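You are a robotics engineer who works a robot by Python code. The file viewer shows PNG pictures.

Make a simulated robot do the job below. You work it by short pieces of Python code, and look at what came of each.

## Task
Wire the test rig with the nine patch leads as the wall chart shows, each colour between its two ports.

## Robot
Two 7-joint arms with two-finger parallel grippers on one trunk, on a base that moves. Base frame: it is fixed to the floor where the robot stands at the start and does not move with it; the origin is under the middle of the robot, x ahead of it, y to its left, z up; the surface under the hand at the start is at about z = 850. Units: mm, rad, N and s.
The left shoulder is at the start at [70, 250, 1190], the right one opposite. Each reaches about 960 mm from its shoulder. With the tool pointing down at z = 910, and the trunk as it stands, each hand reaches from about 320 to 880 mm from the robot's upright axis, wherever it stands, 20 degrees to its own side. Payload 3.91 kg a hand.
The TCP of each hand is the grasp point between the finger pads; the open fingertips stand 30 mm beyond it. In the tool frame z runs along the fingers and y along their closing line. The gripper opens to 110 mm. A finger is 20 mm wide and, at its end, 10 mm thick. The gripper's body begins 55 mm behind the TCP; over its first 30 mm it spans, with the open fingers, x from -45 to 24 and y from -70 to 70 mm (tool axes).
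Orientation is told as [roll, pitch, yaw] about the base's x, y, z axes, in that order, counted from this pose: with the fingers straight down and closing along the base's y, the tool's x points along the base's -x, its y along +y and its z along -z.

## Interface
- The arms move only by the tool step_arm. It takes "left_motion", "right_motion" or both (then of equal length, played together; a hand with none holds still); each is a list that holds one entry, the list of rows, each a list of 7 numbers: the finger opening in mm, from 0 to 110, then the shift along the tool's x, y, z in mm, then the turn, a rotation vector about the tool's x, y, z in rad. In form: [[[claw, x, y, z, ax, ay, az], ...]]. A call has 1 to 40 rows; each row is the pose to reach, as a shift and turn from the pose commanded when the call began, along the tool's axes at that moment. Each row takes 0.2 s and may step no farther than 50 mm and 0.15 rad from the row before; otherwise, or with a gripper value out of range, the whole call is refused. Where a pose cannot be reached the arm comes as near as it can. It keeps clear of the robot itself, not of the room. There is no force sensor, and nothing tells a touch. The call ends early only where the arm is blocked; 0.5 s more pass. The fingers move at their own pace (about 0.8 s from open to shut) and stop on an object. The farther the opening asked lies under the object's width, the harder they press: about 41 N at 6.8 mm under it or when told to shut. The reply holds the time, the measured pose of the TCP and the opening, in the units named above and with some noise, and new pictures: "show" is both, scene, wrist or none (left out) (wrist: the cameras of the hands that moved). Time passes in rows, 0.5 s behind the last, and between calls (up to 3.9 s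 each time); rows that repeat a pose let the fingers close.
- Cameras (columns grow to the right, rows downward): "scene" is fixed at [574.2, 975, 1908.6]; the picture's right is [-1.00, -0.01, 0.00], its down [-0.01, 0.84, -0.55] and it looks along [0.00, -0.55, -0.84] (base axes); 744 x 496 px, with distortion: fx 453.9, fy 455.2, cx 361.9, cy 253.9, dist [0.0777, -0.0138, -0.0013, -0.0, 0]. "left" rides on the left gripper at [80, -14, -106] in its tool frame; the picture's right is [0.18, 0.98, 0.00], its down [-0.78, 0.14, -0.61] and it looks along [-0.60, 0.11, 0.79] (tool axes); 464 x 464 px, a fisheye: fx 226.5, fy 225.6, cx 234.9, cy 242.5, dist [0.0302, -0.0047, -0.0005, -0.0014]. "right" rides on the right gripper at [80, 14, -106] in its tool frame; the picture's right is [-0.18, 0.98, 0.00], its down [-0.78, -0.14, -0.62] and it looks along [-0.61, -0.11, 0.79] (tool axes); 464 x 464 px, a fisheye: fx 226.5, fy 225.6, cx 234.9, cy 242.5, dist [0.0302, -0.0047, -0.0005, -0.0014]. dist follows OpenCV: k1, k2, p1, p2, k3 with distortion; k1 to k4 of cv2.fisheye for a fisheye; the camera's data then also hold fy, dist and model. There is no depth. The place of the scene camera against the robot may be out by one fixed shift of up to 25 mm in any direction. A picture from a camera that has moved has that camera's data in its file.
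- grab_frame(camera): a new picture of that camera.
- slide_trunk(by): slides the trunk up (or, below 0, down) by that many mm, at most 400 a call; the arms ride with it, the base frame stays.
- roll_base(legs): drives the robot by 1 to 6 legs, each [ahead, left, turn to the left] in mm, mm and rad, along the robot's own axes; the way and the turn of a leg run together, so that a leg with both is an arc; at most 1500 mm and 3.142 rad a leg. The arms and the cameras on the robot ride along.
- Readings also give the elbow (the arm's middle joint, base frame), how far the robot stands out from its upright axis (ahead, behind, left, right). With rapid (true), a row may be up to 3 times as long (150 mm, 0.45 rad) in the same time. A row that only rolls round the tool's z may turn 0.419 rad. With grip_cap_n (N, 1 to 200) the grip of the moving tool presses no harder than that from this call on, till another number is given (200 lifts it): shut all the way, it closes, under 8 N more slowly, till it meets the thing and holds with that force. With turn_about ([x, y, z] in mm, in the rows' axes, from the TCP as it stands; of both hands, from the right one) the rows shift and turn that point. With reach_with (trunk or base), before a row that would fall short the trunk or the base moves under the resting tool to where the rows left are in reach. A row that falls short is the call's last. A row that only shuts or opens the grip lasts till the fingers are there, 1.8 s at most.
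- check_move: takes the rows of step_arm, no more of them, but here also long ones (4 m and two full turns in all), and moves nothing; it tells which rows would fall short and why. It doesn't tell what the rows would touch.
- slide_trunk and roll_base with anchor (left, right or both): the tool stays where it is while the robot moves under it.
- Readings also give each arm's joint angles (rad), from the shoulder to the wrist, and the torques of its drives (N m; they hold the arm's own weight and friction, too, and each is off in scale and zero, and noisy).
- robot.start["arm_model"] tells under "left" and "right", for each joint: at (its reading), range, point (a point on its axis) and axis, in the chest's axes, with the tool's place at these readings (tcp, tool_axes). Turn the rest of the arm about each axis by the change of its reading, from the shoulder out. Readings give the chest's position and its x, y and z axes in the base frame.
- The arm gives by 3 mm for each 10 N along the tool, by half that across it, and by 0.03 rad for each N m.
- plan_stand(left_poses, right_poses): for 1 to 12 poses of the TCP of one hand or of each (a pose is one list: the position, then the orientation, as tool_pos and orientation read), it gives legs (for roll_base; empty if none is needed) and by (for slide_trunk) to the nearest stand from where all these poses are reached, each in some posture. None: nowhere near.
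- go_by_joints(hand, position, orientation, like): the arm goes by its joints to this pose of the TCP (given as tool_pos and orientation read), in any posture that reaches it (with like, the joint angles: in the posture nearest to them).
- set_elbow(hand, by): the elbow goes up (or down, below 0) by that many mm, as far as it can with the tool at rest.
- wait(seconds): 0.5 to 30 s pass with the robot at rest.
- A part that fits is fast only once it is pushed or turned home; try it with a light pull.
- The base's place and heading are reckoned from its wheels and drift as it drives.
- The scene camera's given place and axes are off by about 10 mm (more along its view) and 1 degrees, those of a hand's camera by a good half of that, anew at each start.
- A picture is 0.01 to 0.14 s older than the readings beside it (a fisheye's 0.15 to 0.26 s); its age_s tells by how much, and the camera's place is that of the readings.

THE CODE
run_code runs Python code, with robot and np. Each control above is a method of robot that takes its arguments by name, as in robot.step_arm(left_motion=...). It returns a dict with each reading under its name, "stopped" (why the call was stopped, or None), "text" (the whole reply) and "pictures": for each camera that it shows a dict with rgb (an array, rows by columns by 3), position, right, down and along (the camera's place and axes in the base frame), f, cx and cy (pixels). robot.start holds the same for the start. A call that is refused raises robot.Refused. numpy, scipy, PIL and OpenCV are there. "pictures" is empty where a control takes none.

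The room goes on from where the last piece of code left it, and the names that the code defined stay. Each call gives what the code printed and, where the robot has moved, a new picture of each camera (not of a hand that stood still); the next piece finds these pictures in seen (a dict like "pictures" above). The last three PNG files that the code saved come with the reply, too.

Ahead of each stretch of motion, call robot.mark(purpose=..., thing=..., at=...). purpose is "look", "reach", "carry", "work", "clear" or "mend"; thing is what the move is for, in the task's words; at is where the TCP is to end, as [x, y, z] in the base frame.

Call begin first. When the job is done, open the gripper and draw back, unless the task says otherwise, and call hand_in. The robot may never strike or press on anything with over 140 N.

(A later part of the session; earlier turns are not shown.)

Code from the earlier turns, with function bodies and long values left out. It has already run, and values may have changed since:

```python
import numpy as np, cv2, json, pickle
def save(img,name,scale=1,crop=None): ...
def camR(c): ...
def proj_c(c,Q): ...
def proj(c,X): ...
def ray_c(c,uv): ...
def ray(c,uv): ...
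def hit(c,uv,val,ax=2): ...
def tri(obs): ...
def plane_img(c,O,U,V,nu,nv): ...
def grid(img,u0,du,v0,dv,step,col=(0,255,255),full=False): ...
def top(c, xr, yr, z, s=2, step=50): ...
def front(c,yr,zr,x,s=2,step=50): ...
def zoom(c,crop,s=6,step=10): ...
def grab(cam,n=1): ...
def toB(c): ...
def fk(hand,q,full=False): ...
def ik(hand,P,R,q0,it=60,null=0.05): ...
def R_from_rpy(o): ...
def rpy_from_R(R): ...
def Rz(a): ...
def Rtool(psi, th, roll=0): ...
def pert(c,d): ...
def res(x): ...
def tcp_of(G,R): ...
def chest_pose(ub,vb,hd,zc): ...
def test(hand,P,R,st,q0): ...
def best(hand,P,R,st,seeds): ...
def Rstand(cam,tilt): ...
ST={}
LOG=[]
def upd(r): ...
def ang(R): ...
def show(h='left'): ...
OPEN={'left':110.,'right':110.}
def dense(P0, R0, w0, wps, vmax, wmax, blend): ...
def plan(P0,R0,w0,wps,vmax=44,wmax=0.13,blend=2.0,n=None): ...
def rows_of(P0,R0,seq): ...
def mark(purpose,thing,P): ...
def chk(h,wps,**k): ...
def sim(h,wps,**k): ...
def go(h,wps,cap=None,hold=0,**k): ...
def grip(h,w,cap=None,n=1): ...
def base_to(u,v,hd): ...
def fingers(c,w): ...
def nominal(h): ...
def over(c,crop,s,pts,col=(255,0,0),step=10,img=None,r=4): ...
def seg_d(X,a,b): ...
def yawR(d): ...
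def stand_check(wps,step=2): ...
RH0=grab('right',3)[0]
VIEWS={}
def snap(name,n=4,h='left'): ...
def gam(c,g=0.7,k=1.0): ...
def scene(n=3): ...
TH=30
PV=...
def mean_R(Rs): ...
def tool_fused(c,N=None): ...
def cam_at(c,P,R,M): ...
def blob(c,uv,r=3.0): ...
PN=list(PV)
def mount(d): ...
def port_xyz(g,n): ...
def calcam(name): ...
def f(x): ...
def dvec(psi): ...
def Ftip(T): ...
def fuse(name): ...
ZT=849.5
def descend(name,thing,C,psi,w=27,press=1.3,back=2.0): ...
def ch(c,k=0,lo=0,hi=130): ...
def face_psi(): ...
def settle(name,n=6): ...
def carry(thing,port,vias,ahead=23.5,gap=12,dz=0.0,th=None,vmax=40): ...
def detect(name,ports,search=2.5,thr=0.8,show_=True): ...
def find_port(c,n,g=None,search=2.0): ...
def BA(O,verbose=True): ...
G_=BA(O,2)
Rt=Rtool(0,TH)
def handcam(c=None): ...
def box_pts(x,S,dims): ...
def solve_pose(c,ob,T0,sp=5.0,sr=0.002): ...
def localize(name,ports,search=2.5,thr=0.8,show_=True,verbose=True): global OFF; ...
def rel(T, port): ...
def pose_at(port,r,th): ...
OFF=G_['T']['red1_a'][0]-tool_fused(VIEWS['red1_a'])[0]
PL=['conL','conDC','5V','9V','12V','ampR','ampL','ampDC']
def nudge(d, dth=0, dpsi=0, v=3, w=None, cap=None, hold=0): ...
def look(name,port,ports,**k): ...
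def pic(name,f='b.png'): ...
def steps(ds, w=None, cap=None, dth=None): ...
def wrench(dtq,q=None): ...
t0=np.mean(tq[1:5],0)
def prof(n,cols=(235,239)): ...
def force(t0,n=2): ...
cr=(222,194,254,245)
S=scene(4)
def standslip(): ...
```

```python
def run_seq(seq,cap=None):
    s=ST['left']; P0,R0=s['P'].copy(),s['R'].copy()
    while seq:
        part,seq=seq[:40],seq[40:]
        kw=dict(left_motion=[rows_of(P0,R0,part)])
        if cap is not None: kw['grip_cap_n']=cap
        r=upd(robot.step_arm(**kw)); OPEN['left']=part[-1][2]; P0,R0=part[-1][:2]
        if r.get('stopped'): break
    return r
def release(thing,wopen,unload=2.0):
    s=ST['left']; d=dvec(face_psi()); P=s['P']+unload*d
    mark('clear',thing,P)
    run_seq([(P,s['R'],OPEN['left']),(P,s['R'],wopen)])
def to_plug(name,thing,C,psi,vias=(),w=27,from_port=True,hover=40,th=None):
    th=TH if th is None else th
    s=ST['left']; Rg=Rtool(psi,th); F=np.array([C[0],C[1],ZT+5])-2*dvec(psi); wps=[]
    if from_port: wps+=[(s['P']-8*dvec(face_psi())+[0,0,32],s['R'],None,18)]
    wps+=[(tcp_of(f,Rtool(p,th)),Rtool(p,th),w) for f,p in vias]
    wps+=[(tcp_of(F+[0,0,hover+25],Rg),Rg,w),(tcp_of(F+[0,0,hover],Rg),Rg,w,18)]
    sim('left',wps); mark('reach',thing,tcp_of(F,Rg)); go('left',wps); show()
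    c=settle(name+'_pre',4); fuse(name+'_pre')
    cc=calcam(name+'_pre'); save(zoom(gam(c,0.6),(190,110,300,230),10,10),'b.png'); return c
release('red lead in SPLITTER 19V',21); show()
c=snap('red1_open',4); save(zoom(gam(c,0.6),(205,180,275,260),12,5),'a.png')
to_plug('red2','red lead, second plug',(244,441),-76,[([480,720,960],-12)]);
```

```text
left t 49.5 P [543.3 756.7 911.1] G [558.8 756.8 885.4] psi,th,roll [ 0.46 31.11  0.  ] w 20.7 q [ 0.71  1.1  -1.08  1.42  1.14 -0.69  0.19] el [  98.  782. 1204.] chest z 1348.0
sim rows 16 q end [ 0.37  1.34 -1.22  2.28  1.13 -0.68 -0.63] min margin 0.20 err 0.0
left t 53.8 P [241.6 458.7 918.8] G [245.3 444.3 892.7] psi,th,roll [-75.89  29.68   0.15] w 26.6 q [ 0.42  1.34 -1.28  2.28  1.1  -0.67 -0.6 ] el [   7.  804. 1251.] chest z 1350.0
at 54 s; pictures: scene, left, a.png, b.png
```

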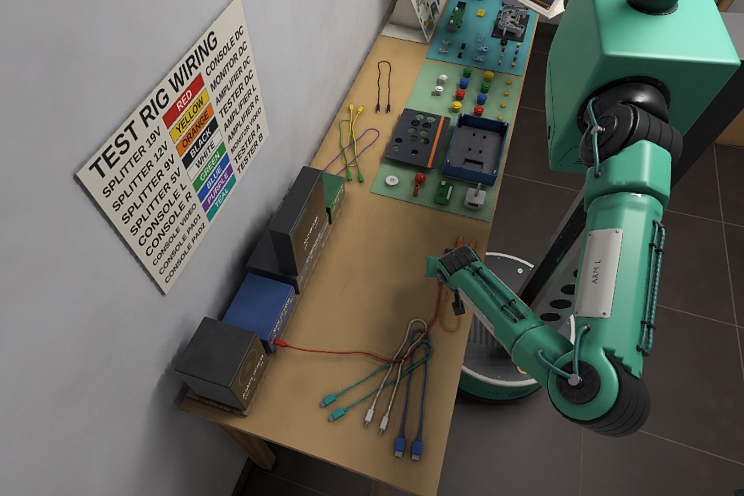

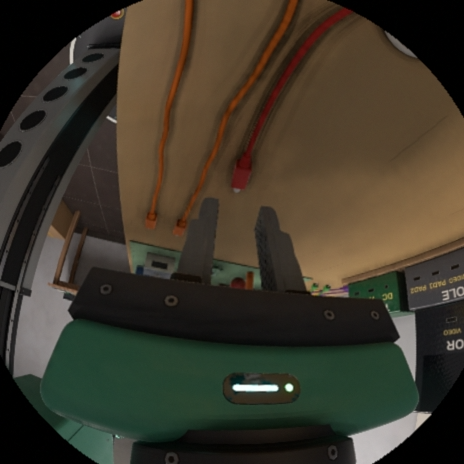

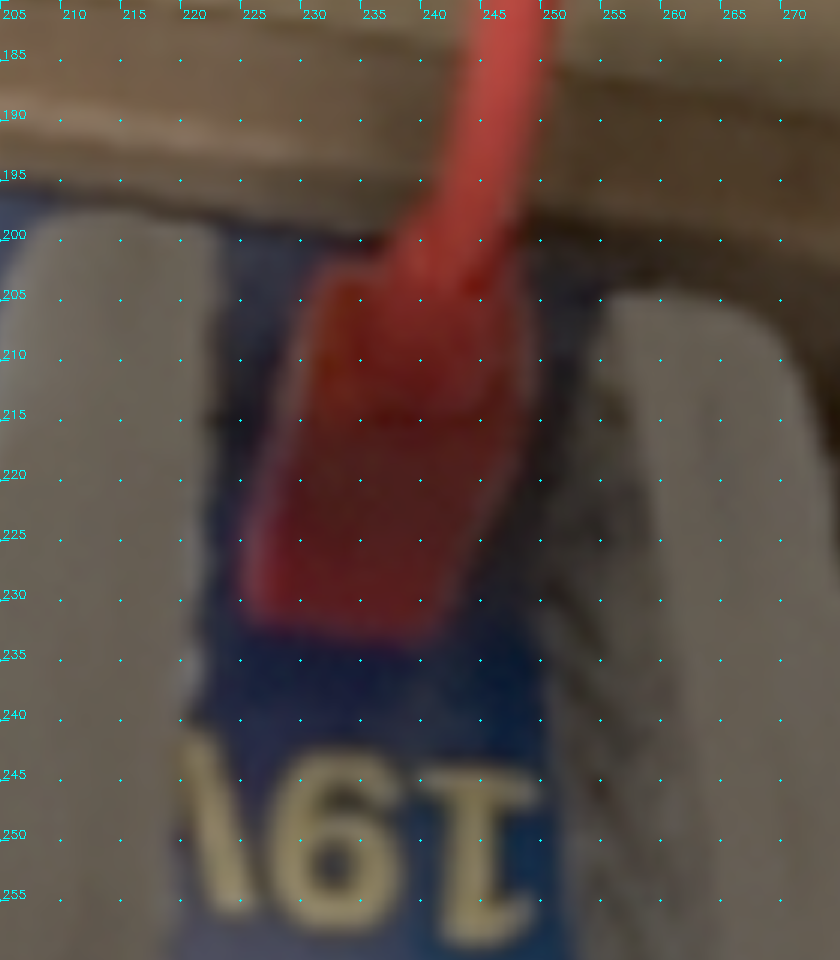

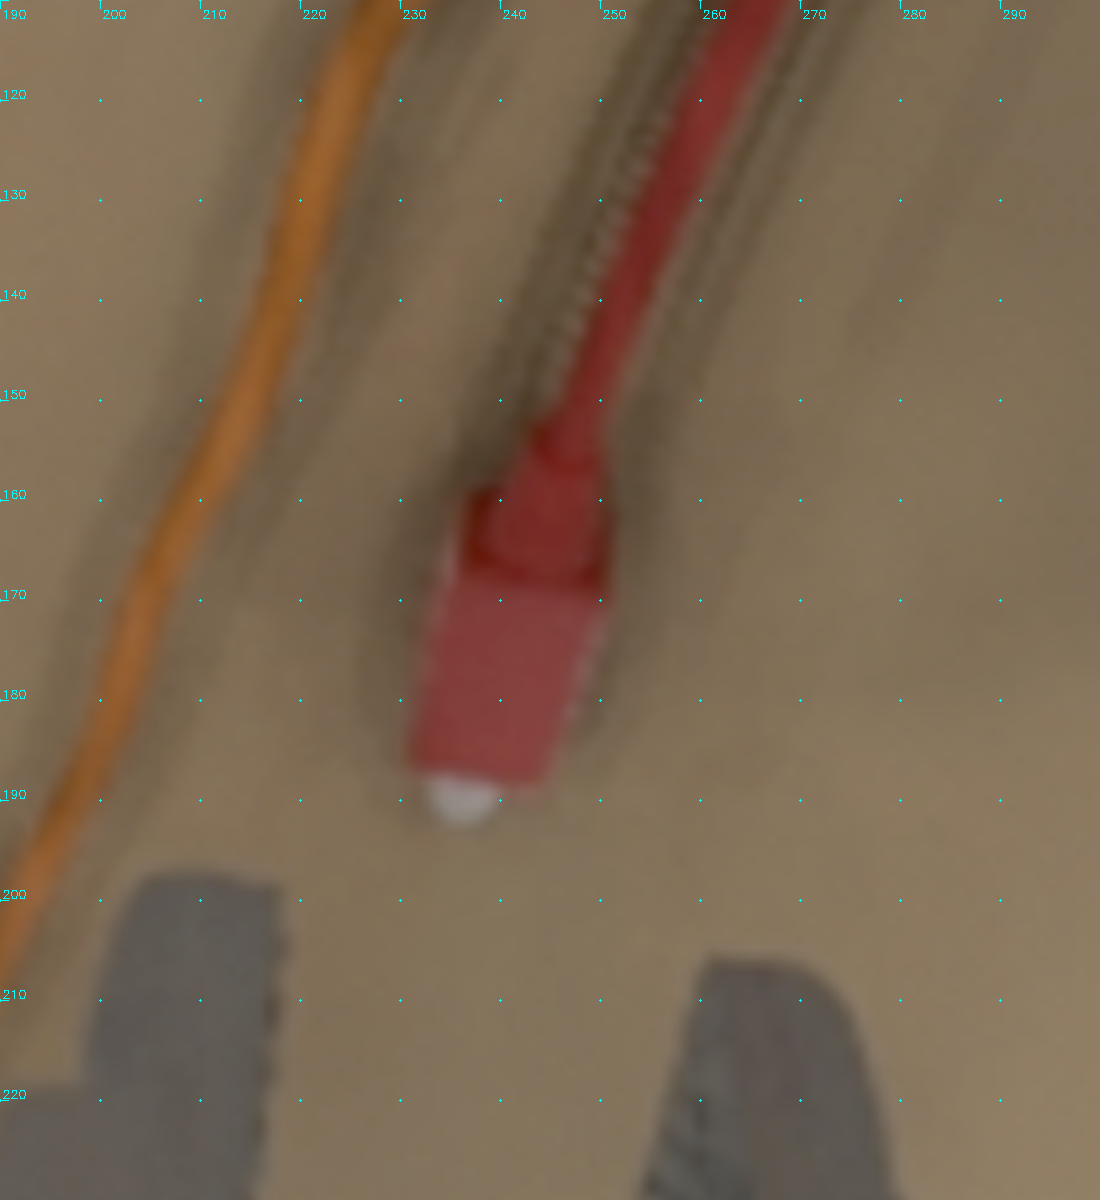

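```python
T=localize('red1_open',PL,show_=False); print(rel(T,'19V'))
c=calcam('red1_open'); X=port_xyz(G_,'19V')
for h in(4.5,5,5.5): print(h,(hit(c,[(225.3,231.5),(241,233.7)],X[2]+h)-X).round(1).tolist())
def corners(name,pts,htop=9.3):
    X=hit(calcam(name),pts,ZT+htop); C=X.mean(0); d=(X[2]+X[3]-X[0]-X[1])/2; psi=np.degrees(np.arctan2(d[1],d[0]))
    print('C',C.round(1),'psi %.1f'%psi,'L %.1f'%np.linalg.norm(d),'W %.1f %.1f'%(np.linalg.norm(X[1]-X[0]),np.linalg.norm(X[3]-X[2]))); return C,psi
ZT=850.0
def pick(name,thing,C,psi,w=27,back=2.0,press=1.5):
    fuse(name+'_pre'); descend(name,thing,C,psi,w,press,back)
    grip('left',0); c=settle(name+'_grip',6); T=fuse(name+'_grip'); print('grip',Ftip(T).round(2),ang(T[1]),'w',ST['left']['w'])
    cr=(214,190,262,240)
    save(np.hstack([zoom(gam(VIEWS[n],0.55,1.2),cr,14,5) for n in(name+'_down',name+'_grip')]),'a.png')
C,psi=corners('red2_pre',[(235,167.2),(251,169.5),(230.6,186.7),(244.7,188.7)])
pick('red2','red lead, second plug',C,psi,26)
S=scene(4); save(zoom(gam(S,0.6),(260,290,460,420),7,10),'b.png')
```

```text
red1_open n 8 rms 0.03 max 0.07 OFF [ 4.7  4.1 -1.1] drot [-0.0003  0.      0.0002]
(array([-17.28,  -0.95,  -1.51]), array([ 0.12, 31.21, -0.01]))
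4.5 [[0.8, -5.9, 4.5], [0.5, 6.0, 4.5]]
5 [[-0.4, -6.0, 5.0], [-0.6, 5.8, 5.0]]
5.5 [[-1.5, -6.1, 5.5], [-1.7, 5.6, 5.5]]
C [245.7 443.3 859.3] psi -75.3 L 24.4 W 11.7 11.5
left t 55.8 P [240.6 457.4 882.6] G [244.4 442.8 856.7] psi,th,roll [-75.29  30.19  -0.1 ] w 26.6 q [ 0.43  1.3  -1.35  2.2   1.08 -0.61 -0.62] el [  10.  798. 1236.] chest z 1350.0
F cmd [245.21 445.24 853.5 ] F meas [244.8  443.51 856.46] [-75.27  30.26  -0.06] [ 5.17 13.51  3.87  3.58 -0.21 -0.01  0.11]
grip [243.16 443.13 857.  ] [-75.21  30.33  -0.5 ] w 10.8
at 57 s; pictures: scene, left, a.png, b.png
```

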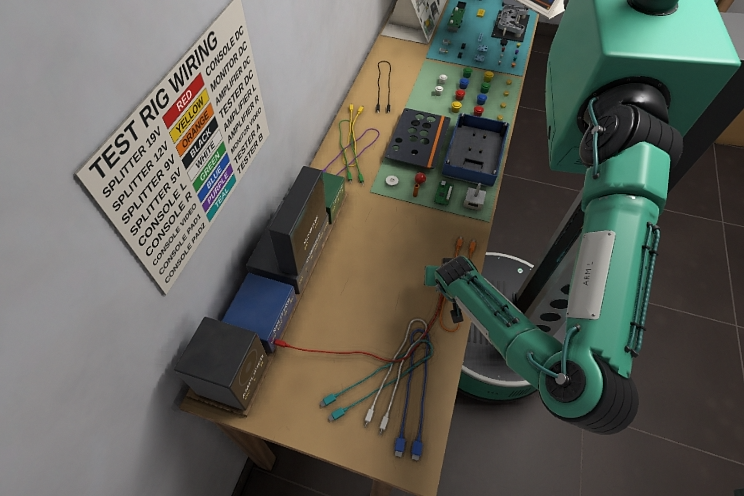

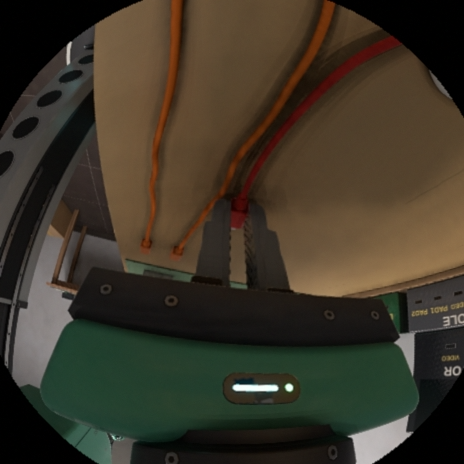

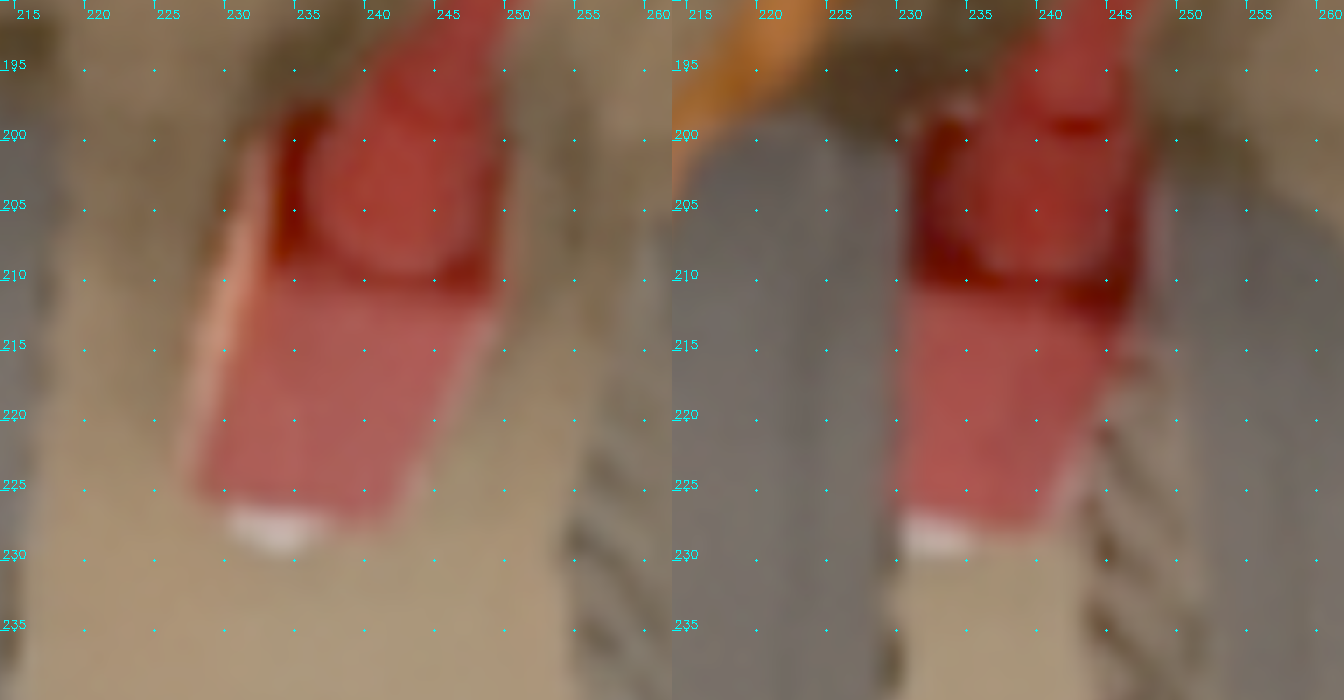

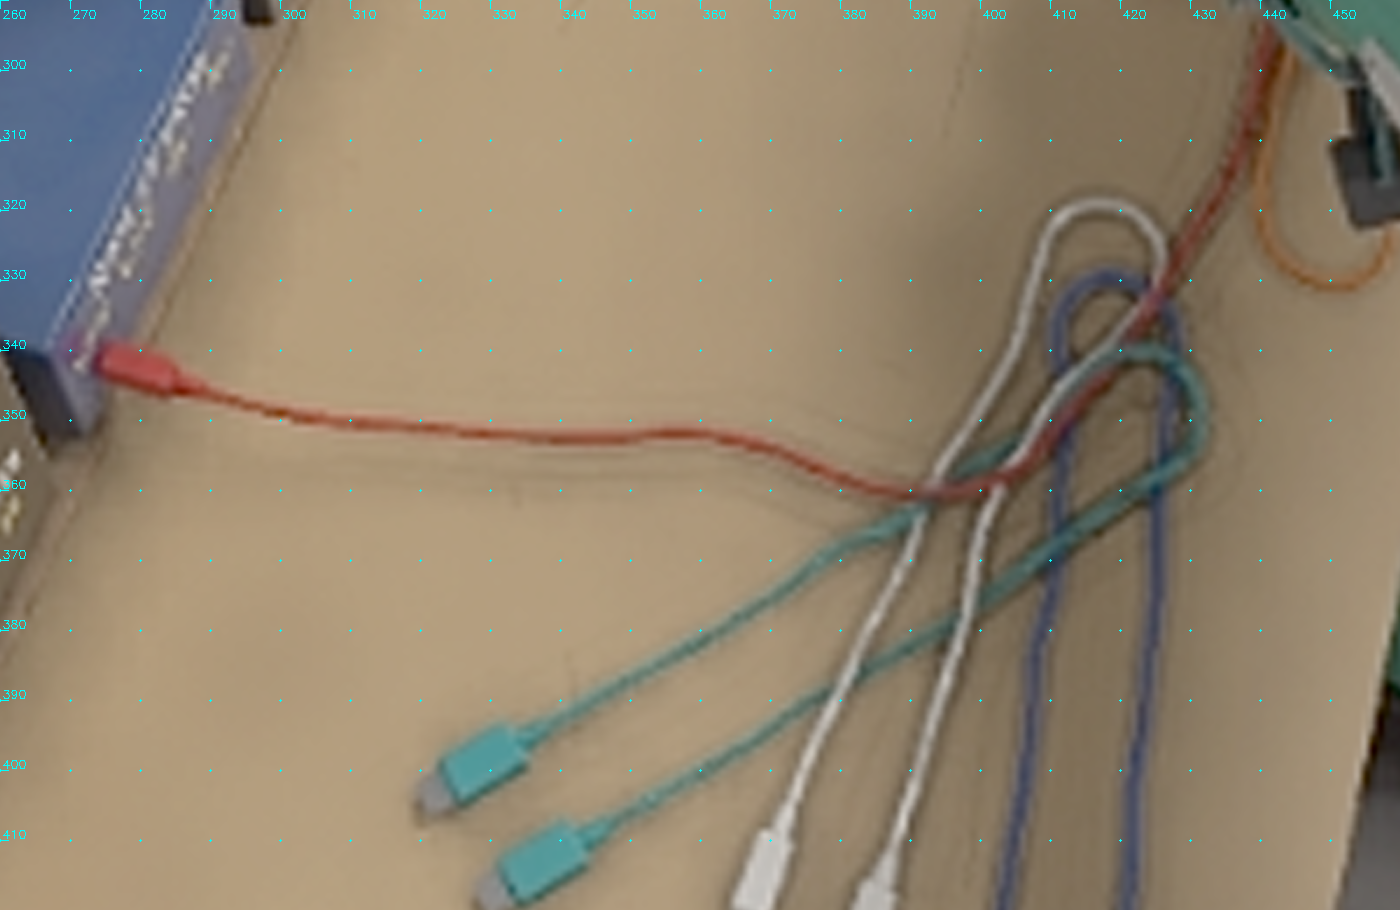

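```python
TYPES={'DC':dict(Lt=8.7,Ht=4.8,L=24)}
HELD={}
def set_held(kind,front_uv,htop,l=0.6,pitch=1.0):
    t=TYPES[kind]; X=hit(handcam(),front_uv,htop)[0]
    tip=np.array([X[0]+t['Lt'],l,htop-t['Ht']-t['Lt']*np.radians(pitch)])
    HELD.clear(); HELD.update(kind=kind,tip=Rt.T@tip+[0,0,30],th=TH+pitch,Lt=t['Lt']); 
    v=tip-handcam()['position']; HELD['slope']=float(-v[2]/v[0])-np.radians(pitch)*1.2
    print('shoulder a %.1f'%X[0],'tip',tip.round(2),'slope %.2f'%HELD['slope'])
def tiprel(T,port):
    return Rz(np.radians(face_psi())).T@(T[0]+T[1]@HELD['tip']-port_xyz(G_,port))
def tip_pose(port,r):
    Rf=Rtool(face_psi(),HELD['th']); return port_xyz(G_,port)+Rz(np.radians(face_psi()))@np.array(r,float)-Rf@HELD['tip'],Rf
def onray(a): return np.array([a,0,-a*HELD['slope']])
def carry(thing,port,vias,off,gap=11,vmax=40,lift=30):
    global OFF
    OFF=np.array(off,float); s=ST['left']; th=HELD['th']
    wps=[(s['P']+[0,0,lift],s['R'],0,20)]+[(tcp_of(f,Rtool(p,th)),Rtool(p,th),0) for f,p in vias]
    Pa,Rf=tip_pose(port,onray(-gap-32)); Pb,_=tip_pose(port,onray(-gap))
    wps+=[(Pa-OFF,Rf,0),(Pb-OFF,Rf,0,11)]
    sim('left',wps,vmax=vmax)
    mark('carry',thing,tip_pose(port,[HELD['Lt'],0,0])[0]-OFF); go('left',wps,vmax=vmax); show()
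def look(name,port,ports,search=2.5,show_=False,thr=0.8):
    settle(name); T=localize(name,ports,search,thr,show_); fuse(name); r=tiprel(T,port); a=ang(T[1]); a[0]-=face_psi()
    print('  tip',r.round(2),'off ray',(r-onray(r[0]))[1:].round(2),'ang',a.round(2),'w',ST['left']['w']); HELD['r']=r; HELD['ang']=a; return r
def near(port,excl=(),span=215):
    return [n for n in PN if n!=port and n not in USED and n not in excl and abs(PV[n]-PV[port])<span and (n[:3]=='mon')<=(port[:3]=='mon')]
USED={'19V'}
set_held('DC',(236,227.4),2.5)
carry('red lead to CONSOLE DC','conDC',[([330,490,975],-55),([440,580,965],-8)],[2,2,0])
look('red2_a','conDC',near('conDC'),5,True); save(zoom(gam(VIEWS['red2_a']),(0,0,464,464),2.5,50),'a.png'); pic('red2_a')
```

```text
shoulder a 15.0 tip [23.7   0.6  -2.45] slope 0.48
sim rows 19 q end [ 0.6   0.97 -1.    1.74  0.71 -0.93  0.66] min margin 0.23 err 0.0
left t 61.3 P [532.4 590.7 919.4] G [548.  590.9 893.8] psi,th,roll [ 0.21 31.28  0.24] w 10.6 q [ 0.64  0.99 -1.05  1.76  0.7  -0.92  0.69] el [ 115.  761. 1167.] chest z 1349.0
red2_a n 8 rms 0.06 max 0.12 OFF [ 2.9 -1.6 -0. ] drot [-0.0003 -0.     -0.0023]
  tip [-7.45 -3.09  6.26] off ray [-3.09  2.68] ang [-0.15 31.32  0.21] w 10.6
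at 62 s; pictures: scene, left, ports.png, a.png, b.png
```

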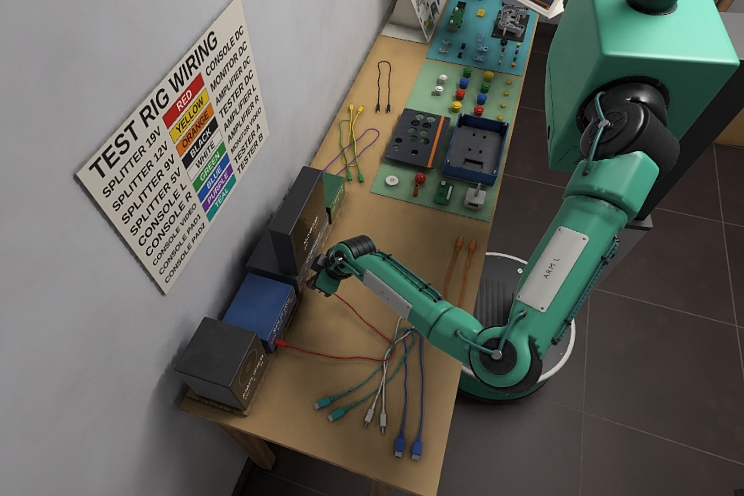

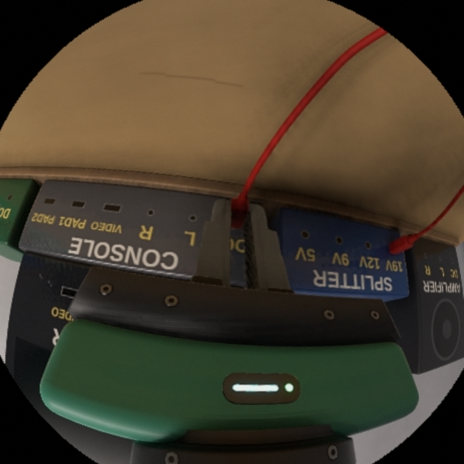

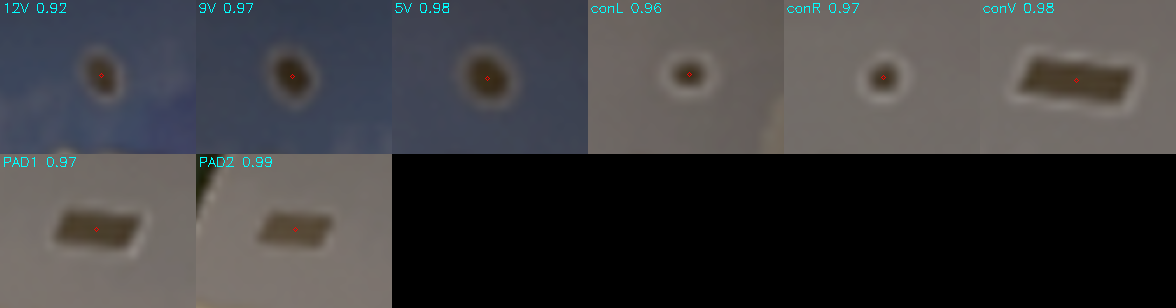

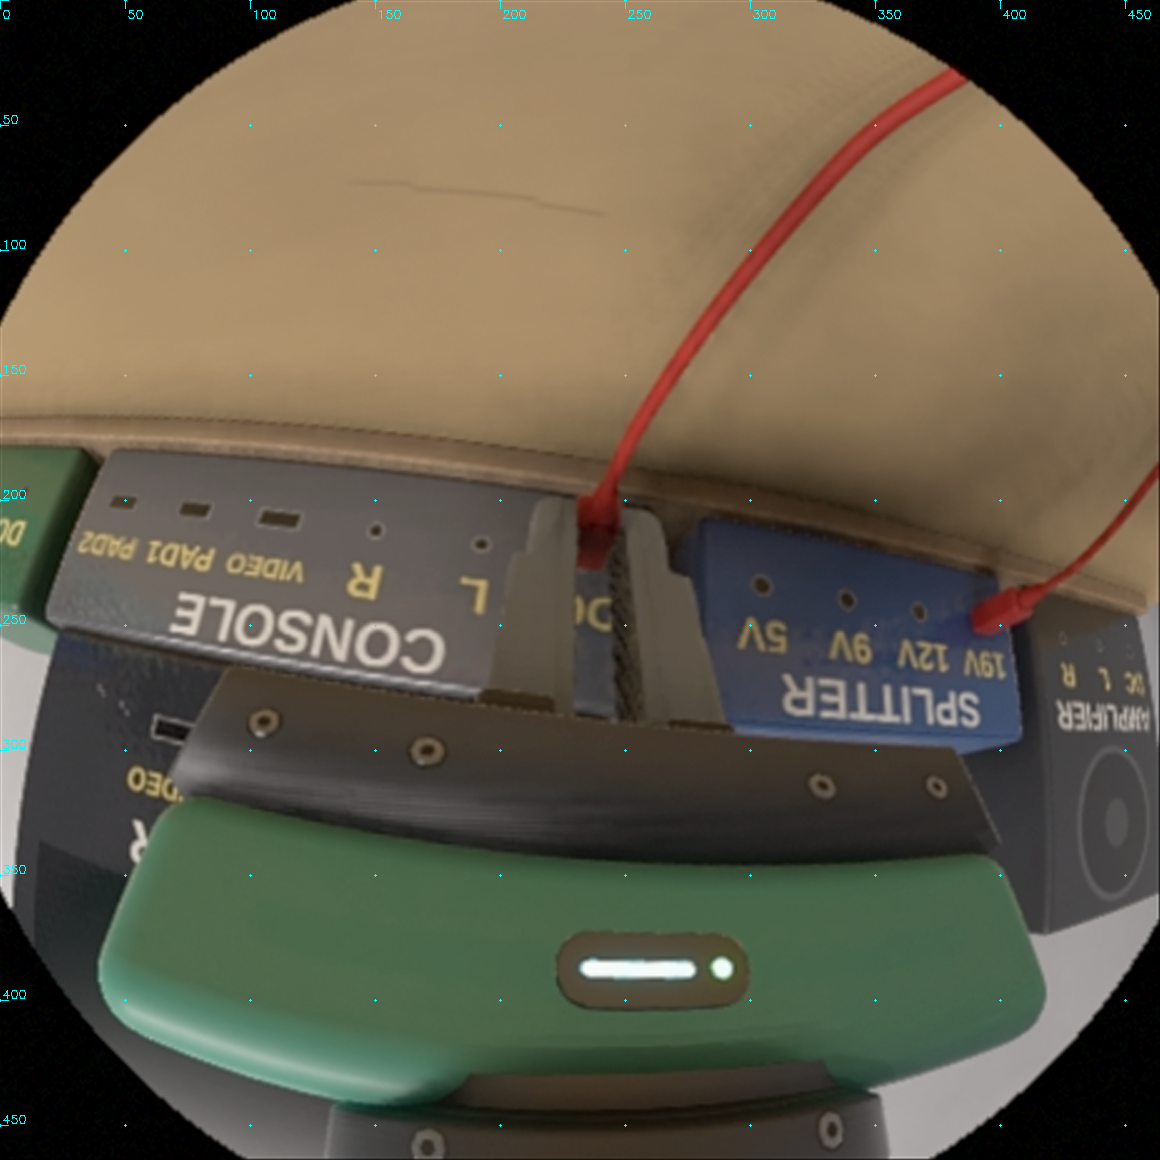

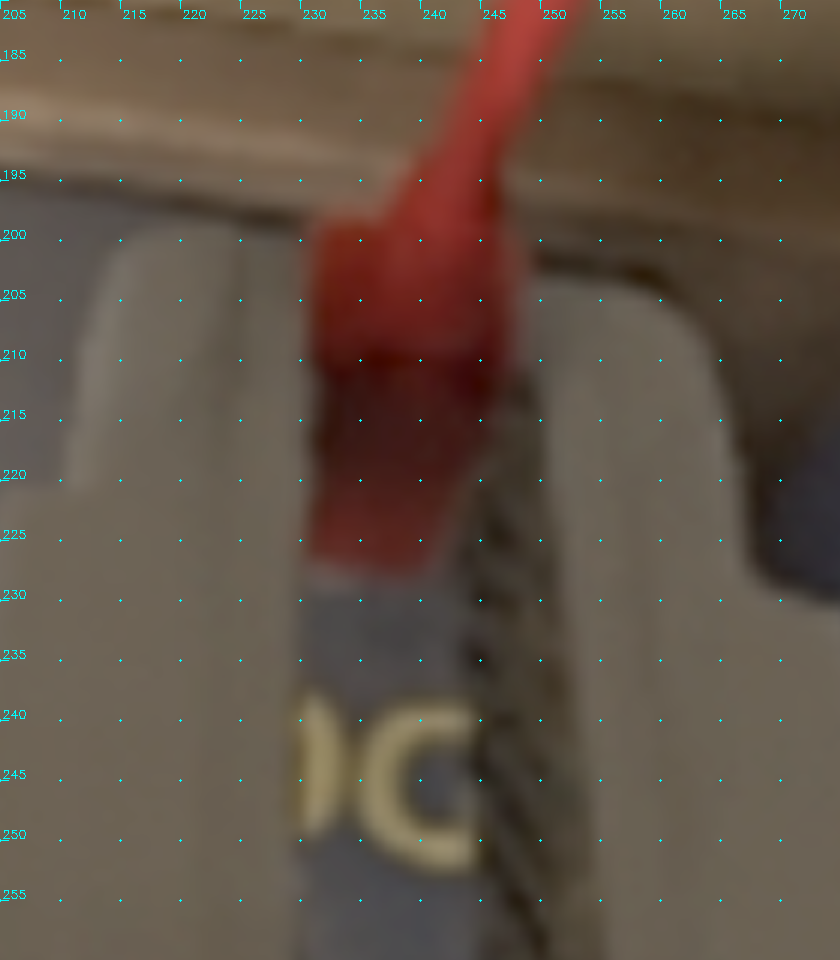

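```python
def align(name,port,ports,a=-2.5,fix_ang=True):
    r=HELD['r']; d=onray(a)-r; s=ST['left']; Rf=Rz(np.radians(face_psi()))
    R=Rtool(face_psi(),HELD['th']) if fix_ang and np.abs(HELD['ang']-[0,HELD['th'],0]).max()>0.7 else s['R']
    tip=s['P']+s['R']@HELD['tip']+Rf@d
    go('left',[(tip-R@HELD['tip'],R,None)],vmax=3.5,blend=1.0)
    return look(name,port,ports)
def tq(n=2): return np.mean([l['left_joint torques'] for l in LOG[-n:]],0)
def enter(name,thing,port,ports,depth=5.0):
    r=HELD['r']; HELD['t0']=tq(); HELD['r0']=r.copy()
    a1=max(r[0]+0.8,-1.2); z=onray(0.8)[2]
    pts=[onray(a1),onray(0.8),[2.2,0,z],[(depth+2.2)/2,0,z],[depth,0,z]]
    mark('work',thing,tip_pose(port,[HELD['Lt'],0,0])[0]-OFF)
    steps([np.array(p)-r for p in pts]); HELD['cmd']=np.array(pts[-1])
    r=look(name,port,ports); print('  force',force(HELD['t0'])); return r
set_held('DC',(236,227.6),2.5)
pl=near('conDC'); HELD['r']=tiprel(G_['T']['red2_a'],'conDC'); HELD['ang']=np.array([-0.15,31.32,0.21])
align('red2_b','conDC',pl); pic('red2_b')
```

```text
shoulder a 15.3 tip [24.03  0.6  -2.45] slope 0.48
red2_b n 8 rms 0.05 max 0.11 OFF [ 3.4 -0.6 -0.9] drot [-0.0008  0.     -0.0014]
  tip [-2.51  0.18  1.07] off ray [ 0.18 -0.14] ang [-0.19 31.32  0.19] w 10.6
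at 63 s; pictures: scene, left, b.png
```

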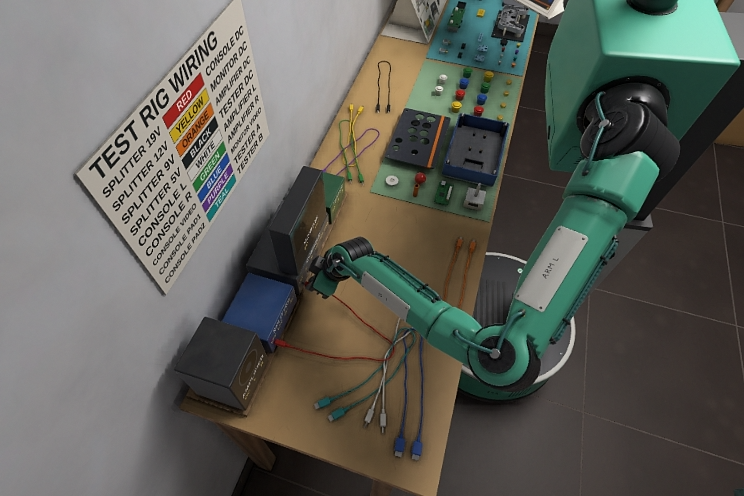

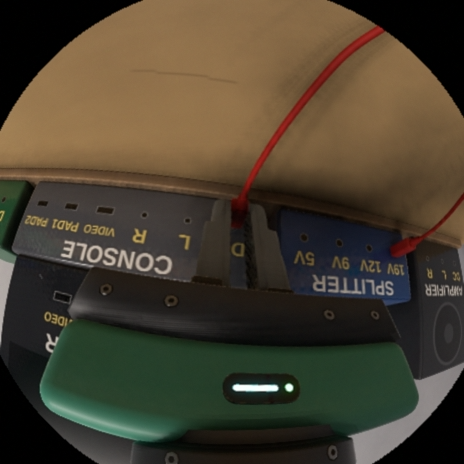

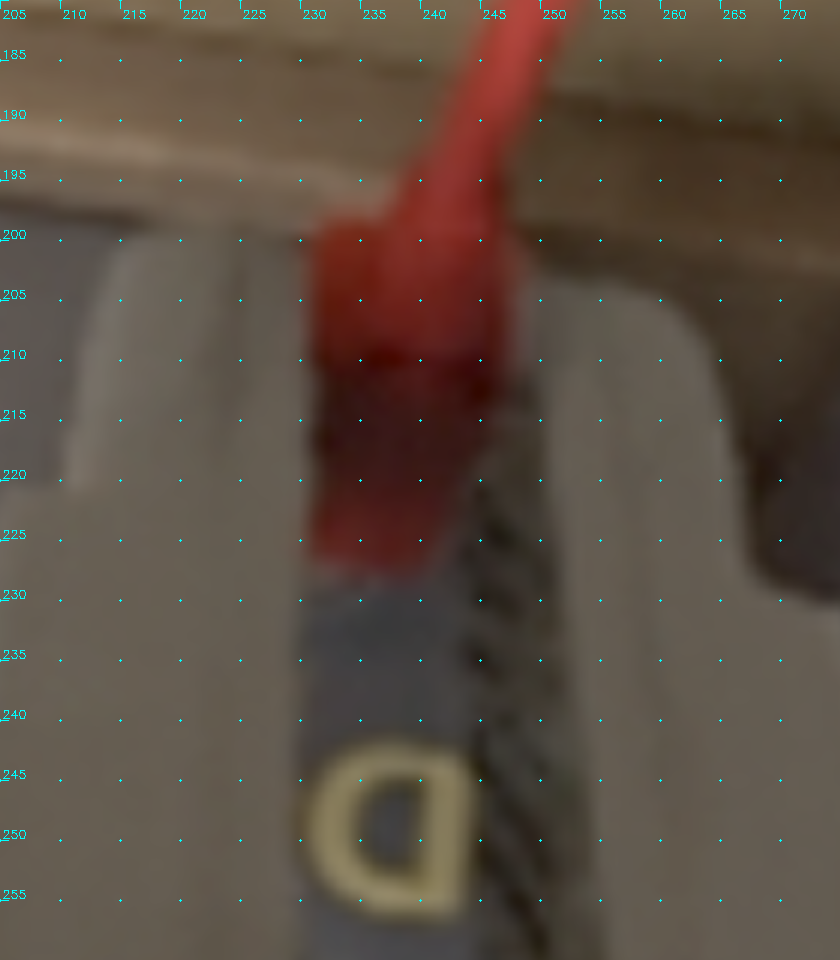

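```python
enter('red2_c','red lead into CONSOLE DC','conDC',pl,6.5); pic('red2_c')
```

```text
red2_c n 8 rms 0.06 max 0.16 OFF [ 3.4 -0.6 -0.5] drot [-0.0002 -0.      0.0003]
  tip [3.13 0.11 1.12] off ray [0.11 2.62] ang [-0.18 31.34  0.23] w 10.6
  force [ 8.2 -0.1 -5.5]
at 65 s; pictures: scene, left, b.png
```

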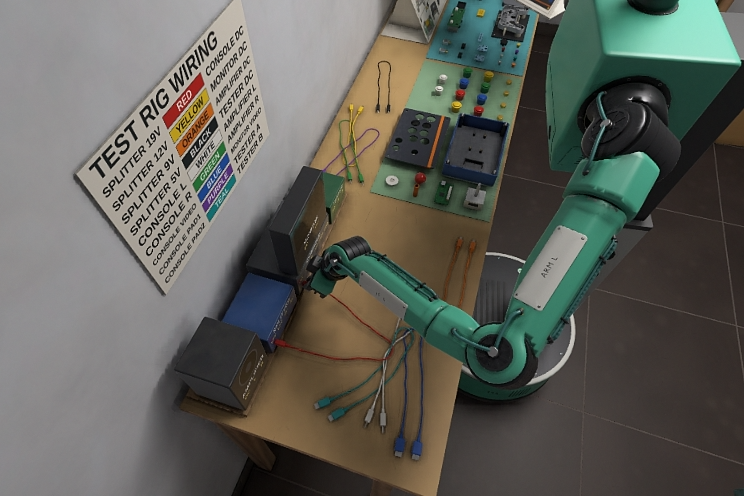

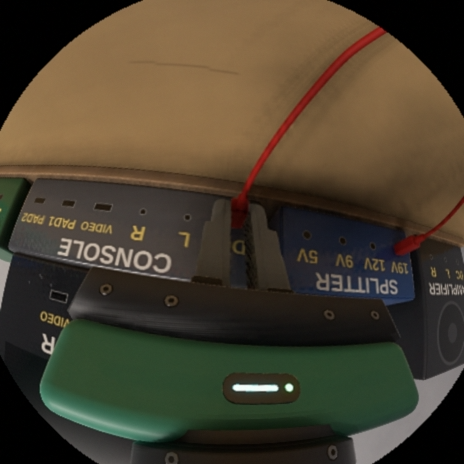

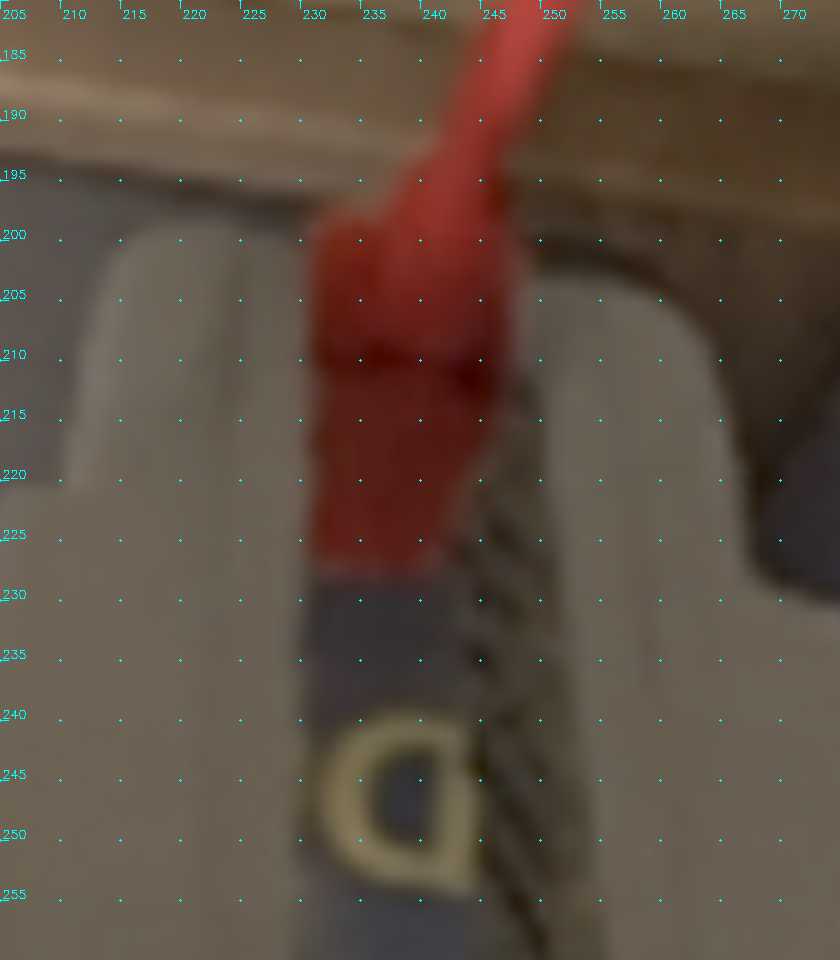

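```python
def press(name,port,ports,over=8.5):
    r=HELD['r']; home=HELD['Lt']-r[2]/HELD['slope']; HELD['home_exp']=home
    tgt=np.array([home+over,r[1],r[2]-0.2]); d=tgt-HELD['cmd']; n=max(3,int(np.ceil(d[0]/2.8)))
    steps([[d[0]*(i+1)/n,d[1]*min(1,(i+1)/2),d[2]*min(1,(i+1)/2)] for i in range(n)]); HELD['cmd']=tgt
    r=look(name,port,ports); print('  expected home %.1f'%home,'force',force(HELD['t0'])); HELD['home']=r[0]; return r
def pull(name,thing,port,ports,by=3.2):
    d=HELD['home']-by-HELD['cmd'][0]
    mark('work','light pull on the '+thing,ST['left']['P']-OFF)
    steps([[d*f,0,0] for f in(0.35,0.7,0.88,1.0)]); HELD['cmd'][0]+=d
    r=look(name,port,ports); print('  moved by %.2f'%(r[0]-HELD['home']),'force',force(HELD['t0'])); return r
press('red2_d','conDC',pl); pic('red2_d')
```

```text
red2_d n 8 rms 0.04 max 0.09 OFF [ 3.7 -1.2 -1.2] drot [ 0.0004  0.     -0.0001]
  tip [5.86 0.08 1.14] off ray [0.08 3.94] ang [ 0.   30.49  0.32] w 10.6
  expected home 6.4 force [17.7 -0.6 -3.3]
at 66 s; pictures: scene, b.png
```

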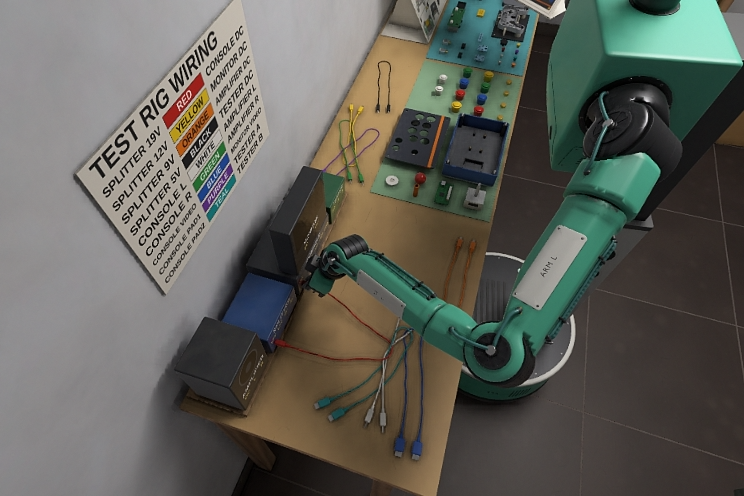

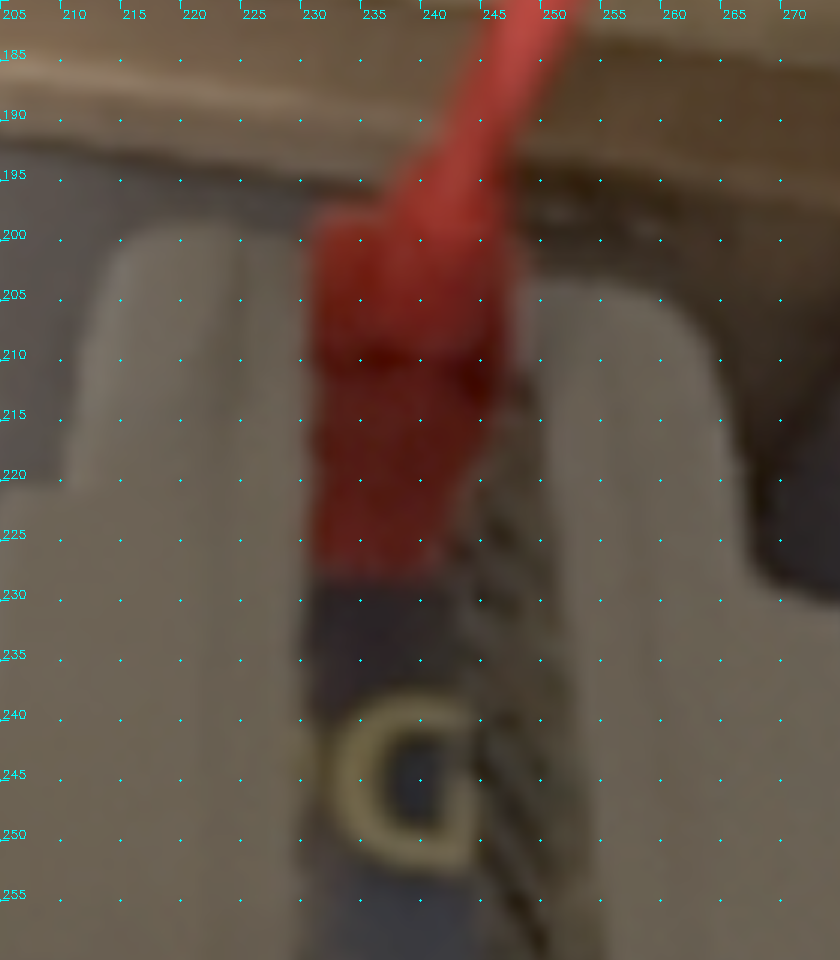

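```python
pull('red2_e','red lead in CONSOLE DC','conDC',pl); USED.add('conDC')
S=scene(4); save(top(gam(S),(130,620),(500,960),856,3,25),'a.png')
```

```text
red2_e n 8 rms 0.05 max 0.10 OFF [ 3.5 -1.1 -0.2] drot [ 0.001  -0.      0.0011]
  tip [5.7  0.06 1.22] off ray [0.06 3.95] ang [-0.04 31.68  0.29] w 10.6
  moved by -0.16 force [-6.9 -1.5  1.6]
at 68 s; pictures: scene, right, a.png
```

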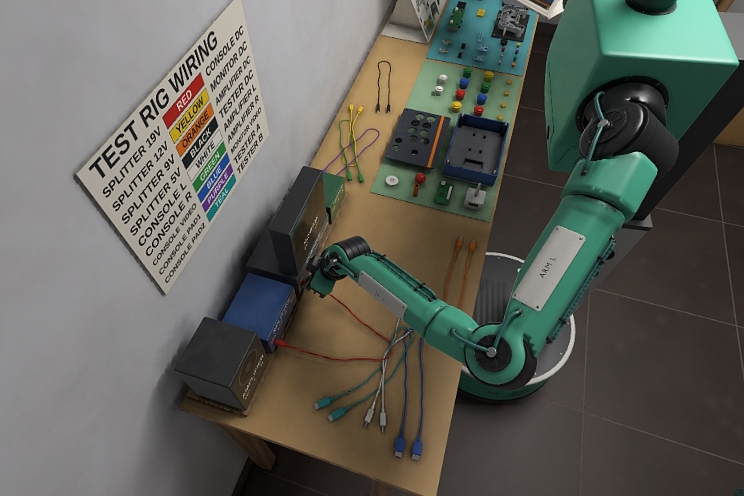

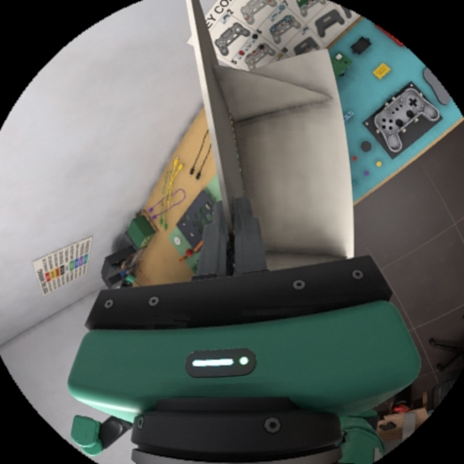

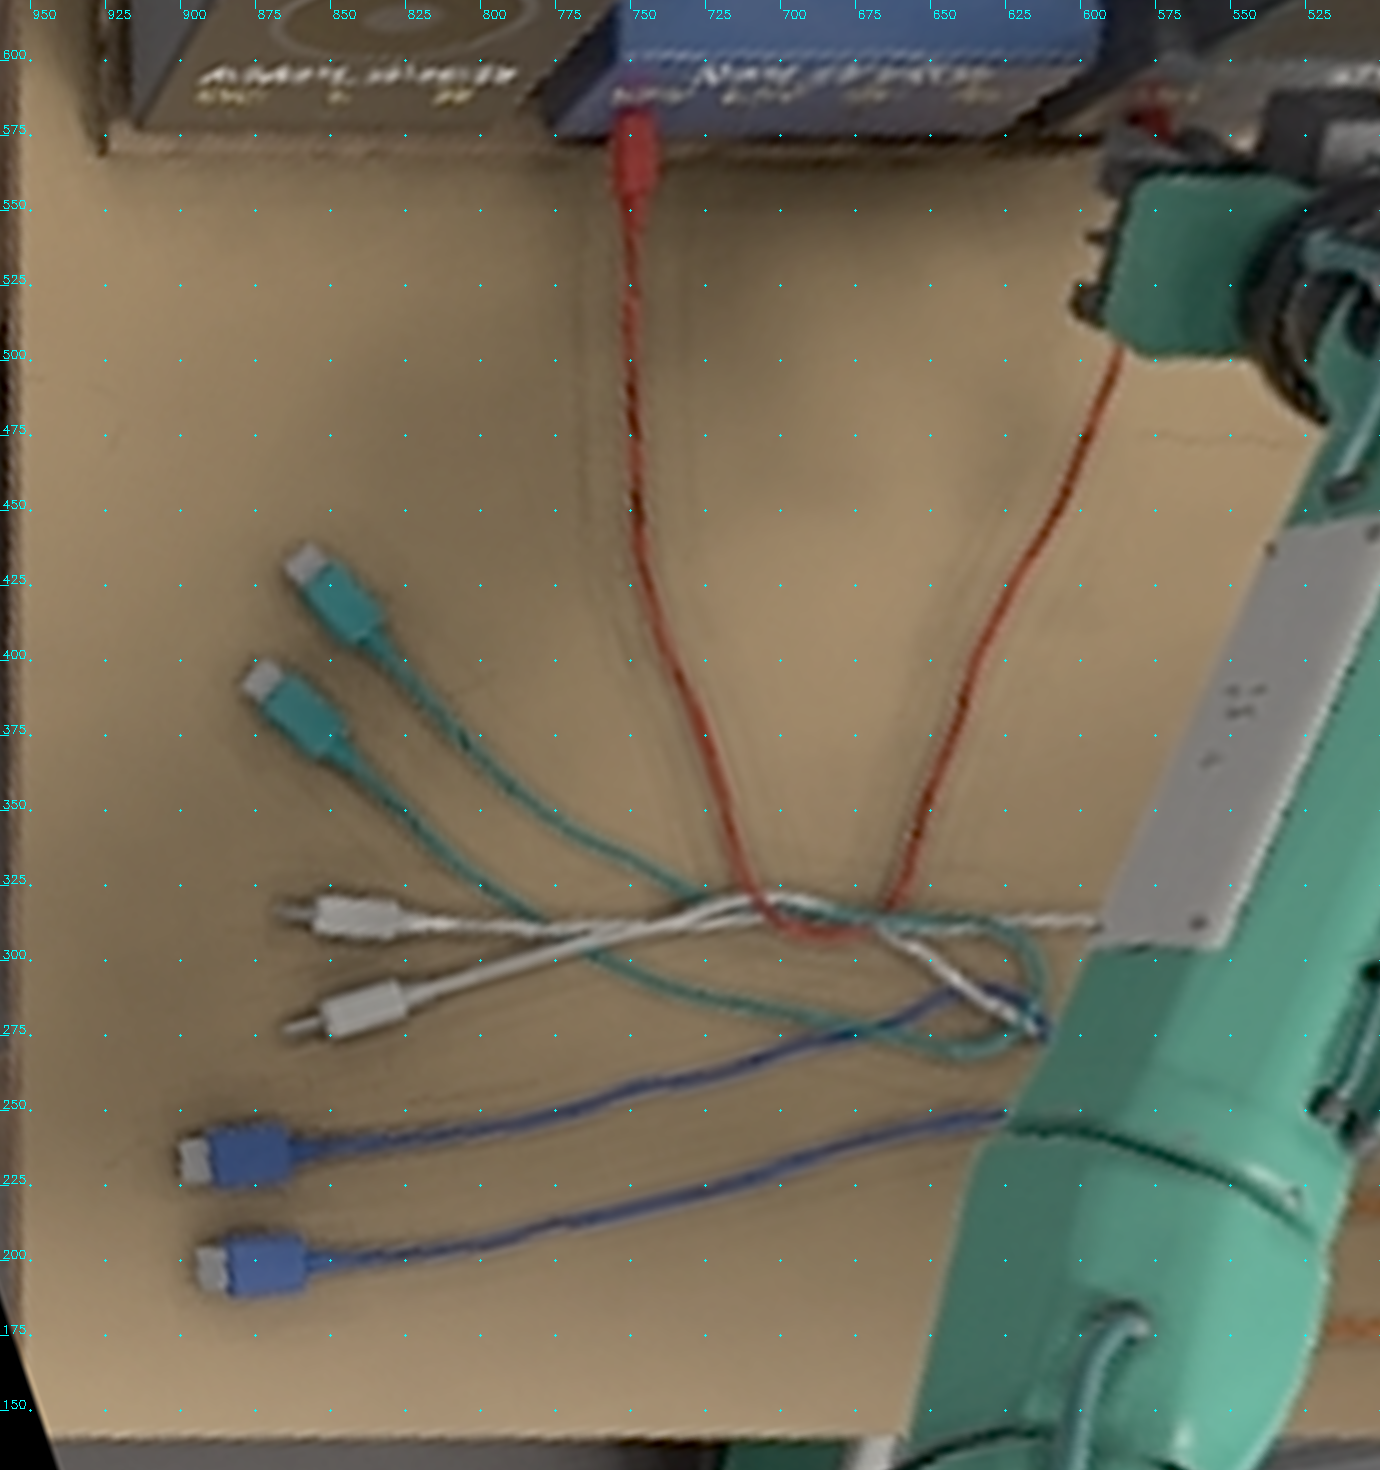

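```python
release('red lead in CONSOLE DC',21)
c=snap('red2_open',4)
to_plug('teal1','teal lead',(385,860),48,[([480,660,965],8)],w=28);
save(zoom(gam(VIEWS['teal1_pre']),(0,0,464,464),2.5,50),'a.png')
```

```text
sim rows 13 q end [ 0.37  1.4  -0.95  1.71  0.7  -0.82  1.37] min margin 0.58 err 0.0
left t 72.5 P [373.2 847.7 921.8] G [383.1 858.7 895.7] psi,th,roll [47.73 29.56  0.2 ] w 28.1 q [ 0.39  1.42 -0.96  1.72  0.71 -0.83  1.36] el [  -3.  811. 1283.] chest z 1350.0
at 73 s; pictures: scene, left, b.png, a.png
```

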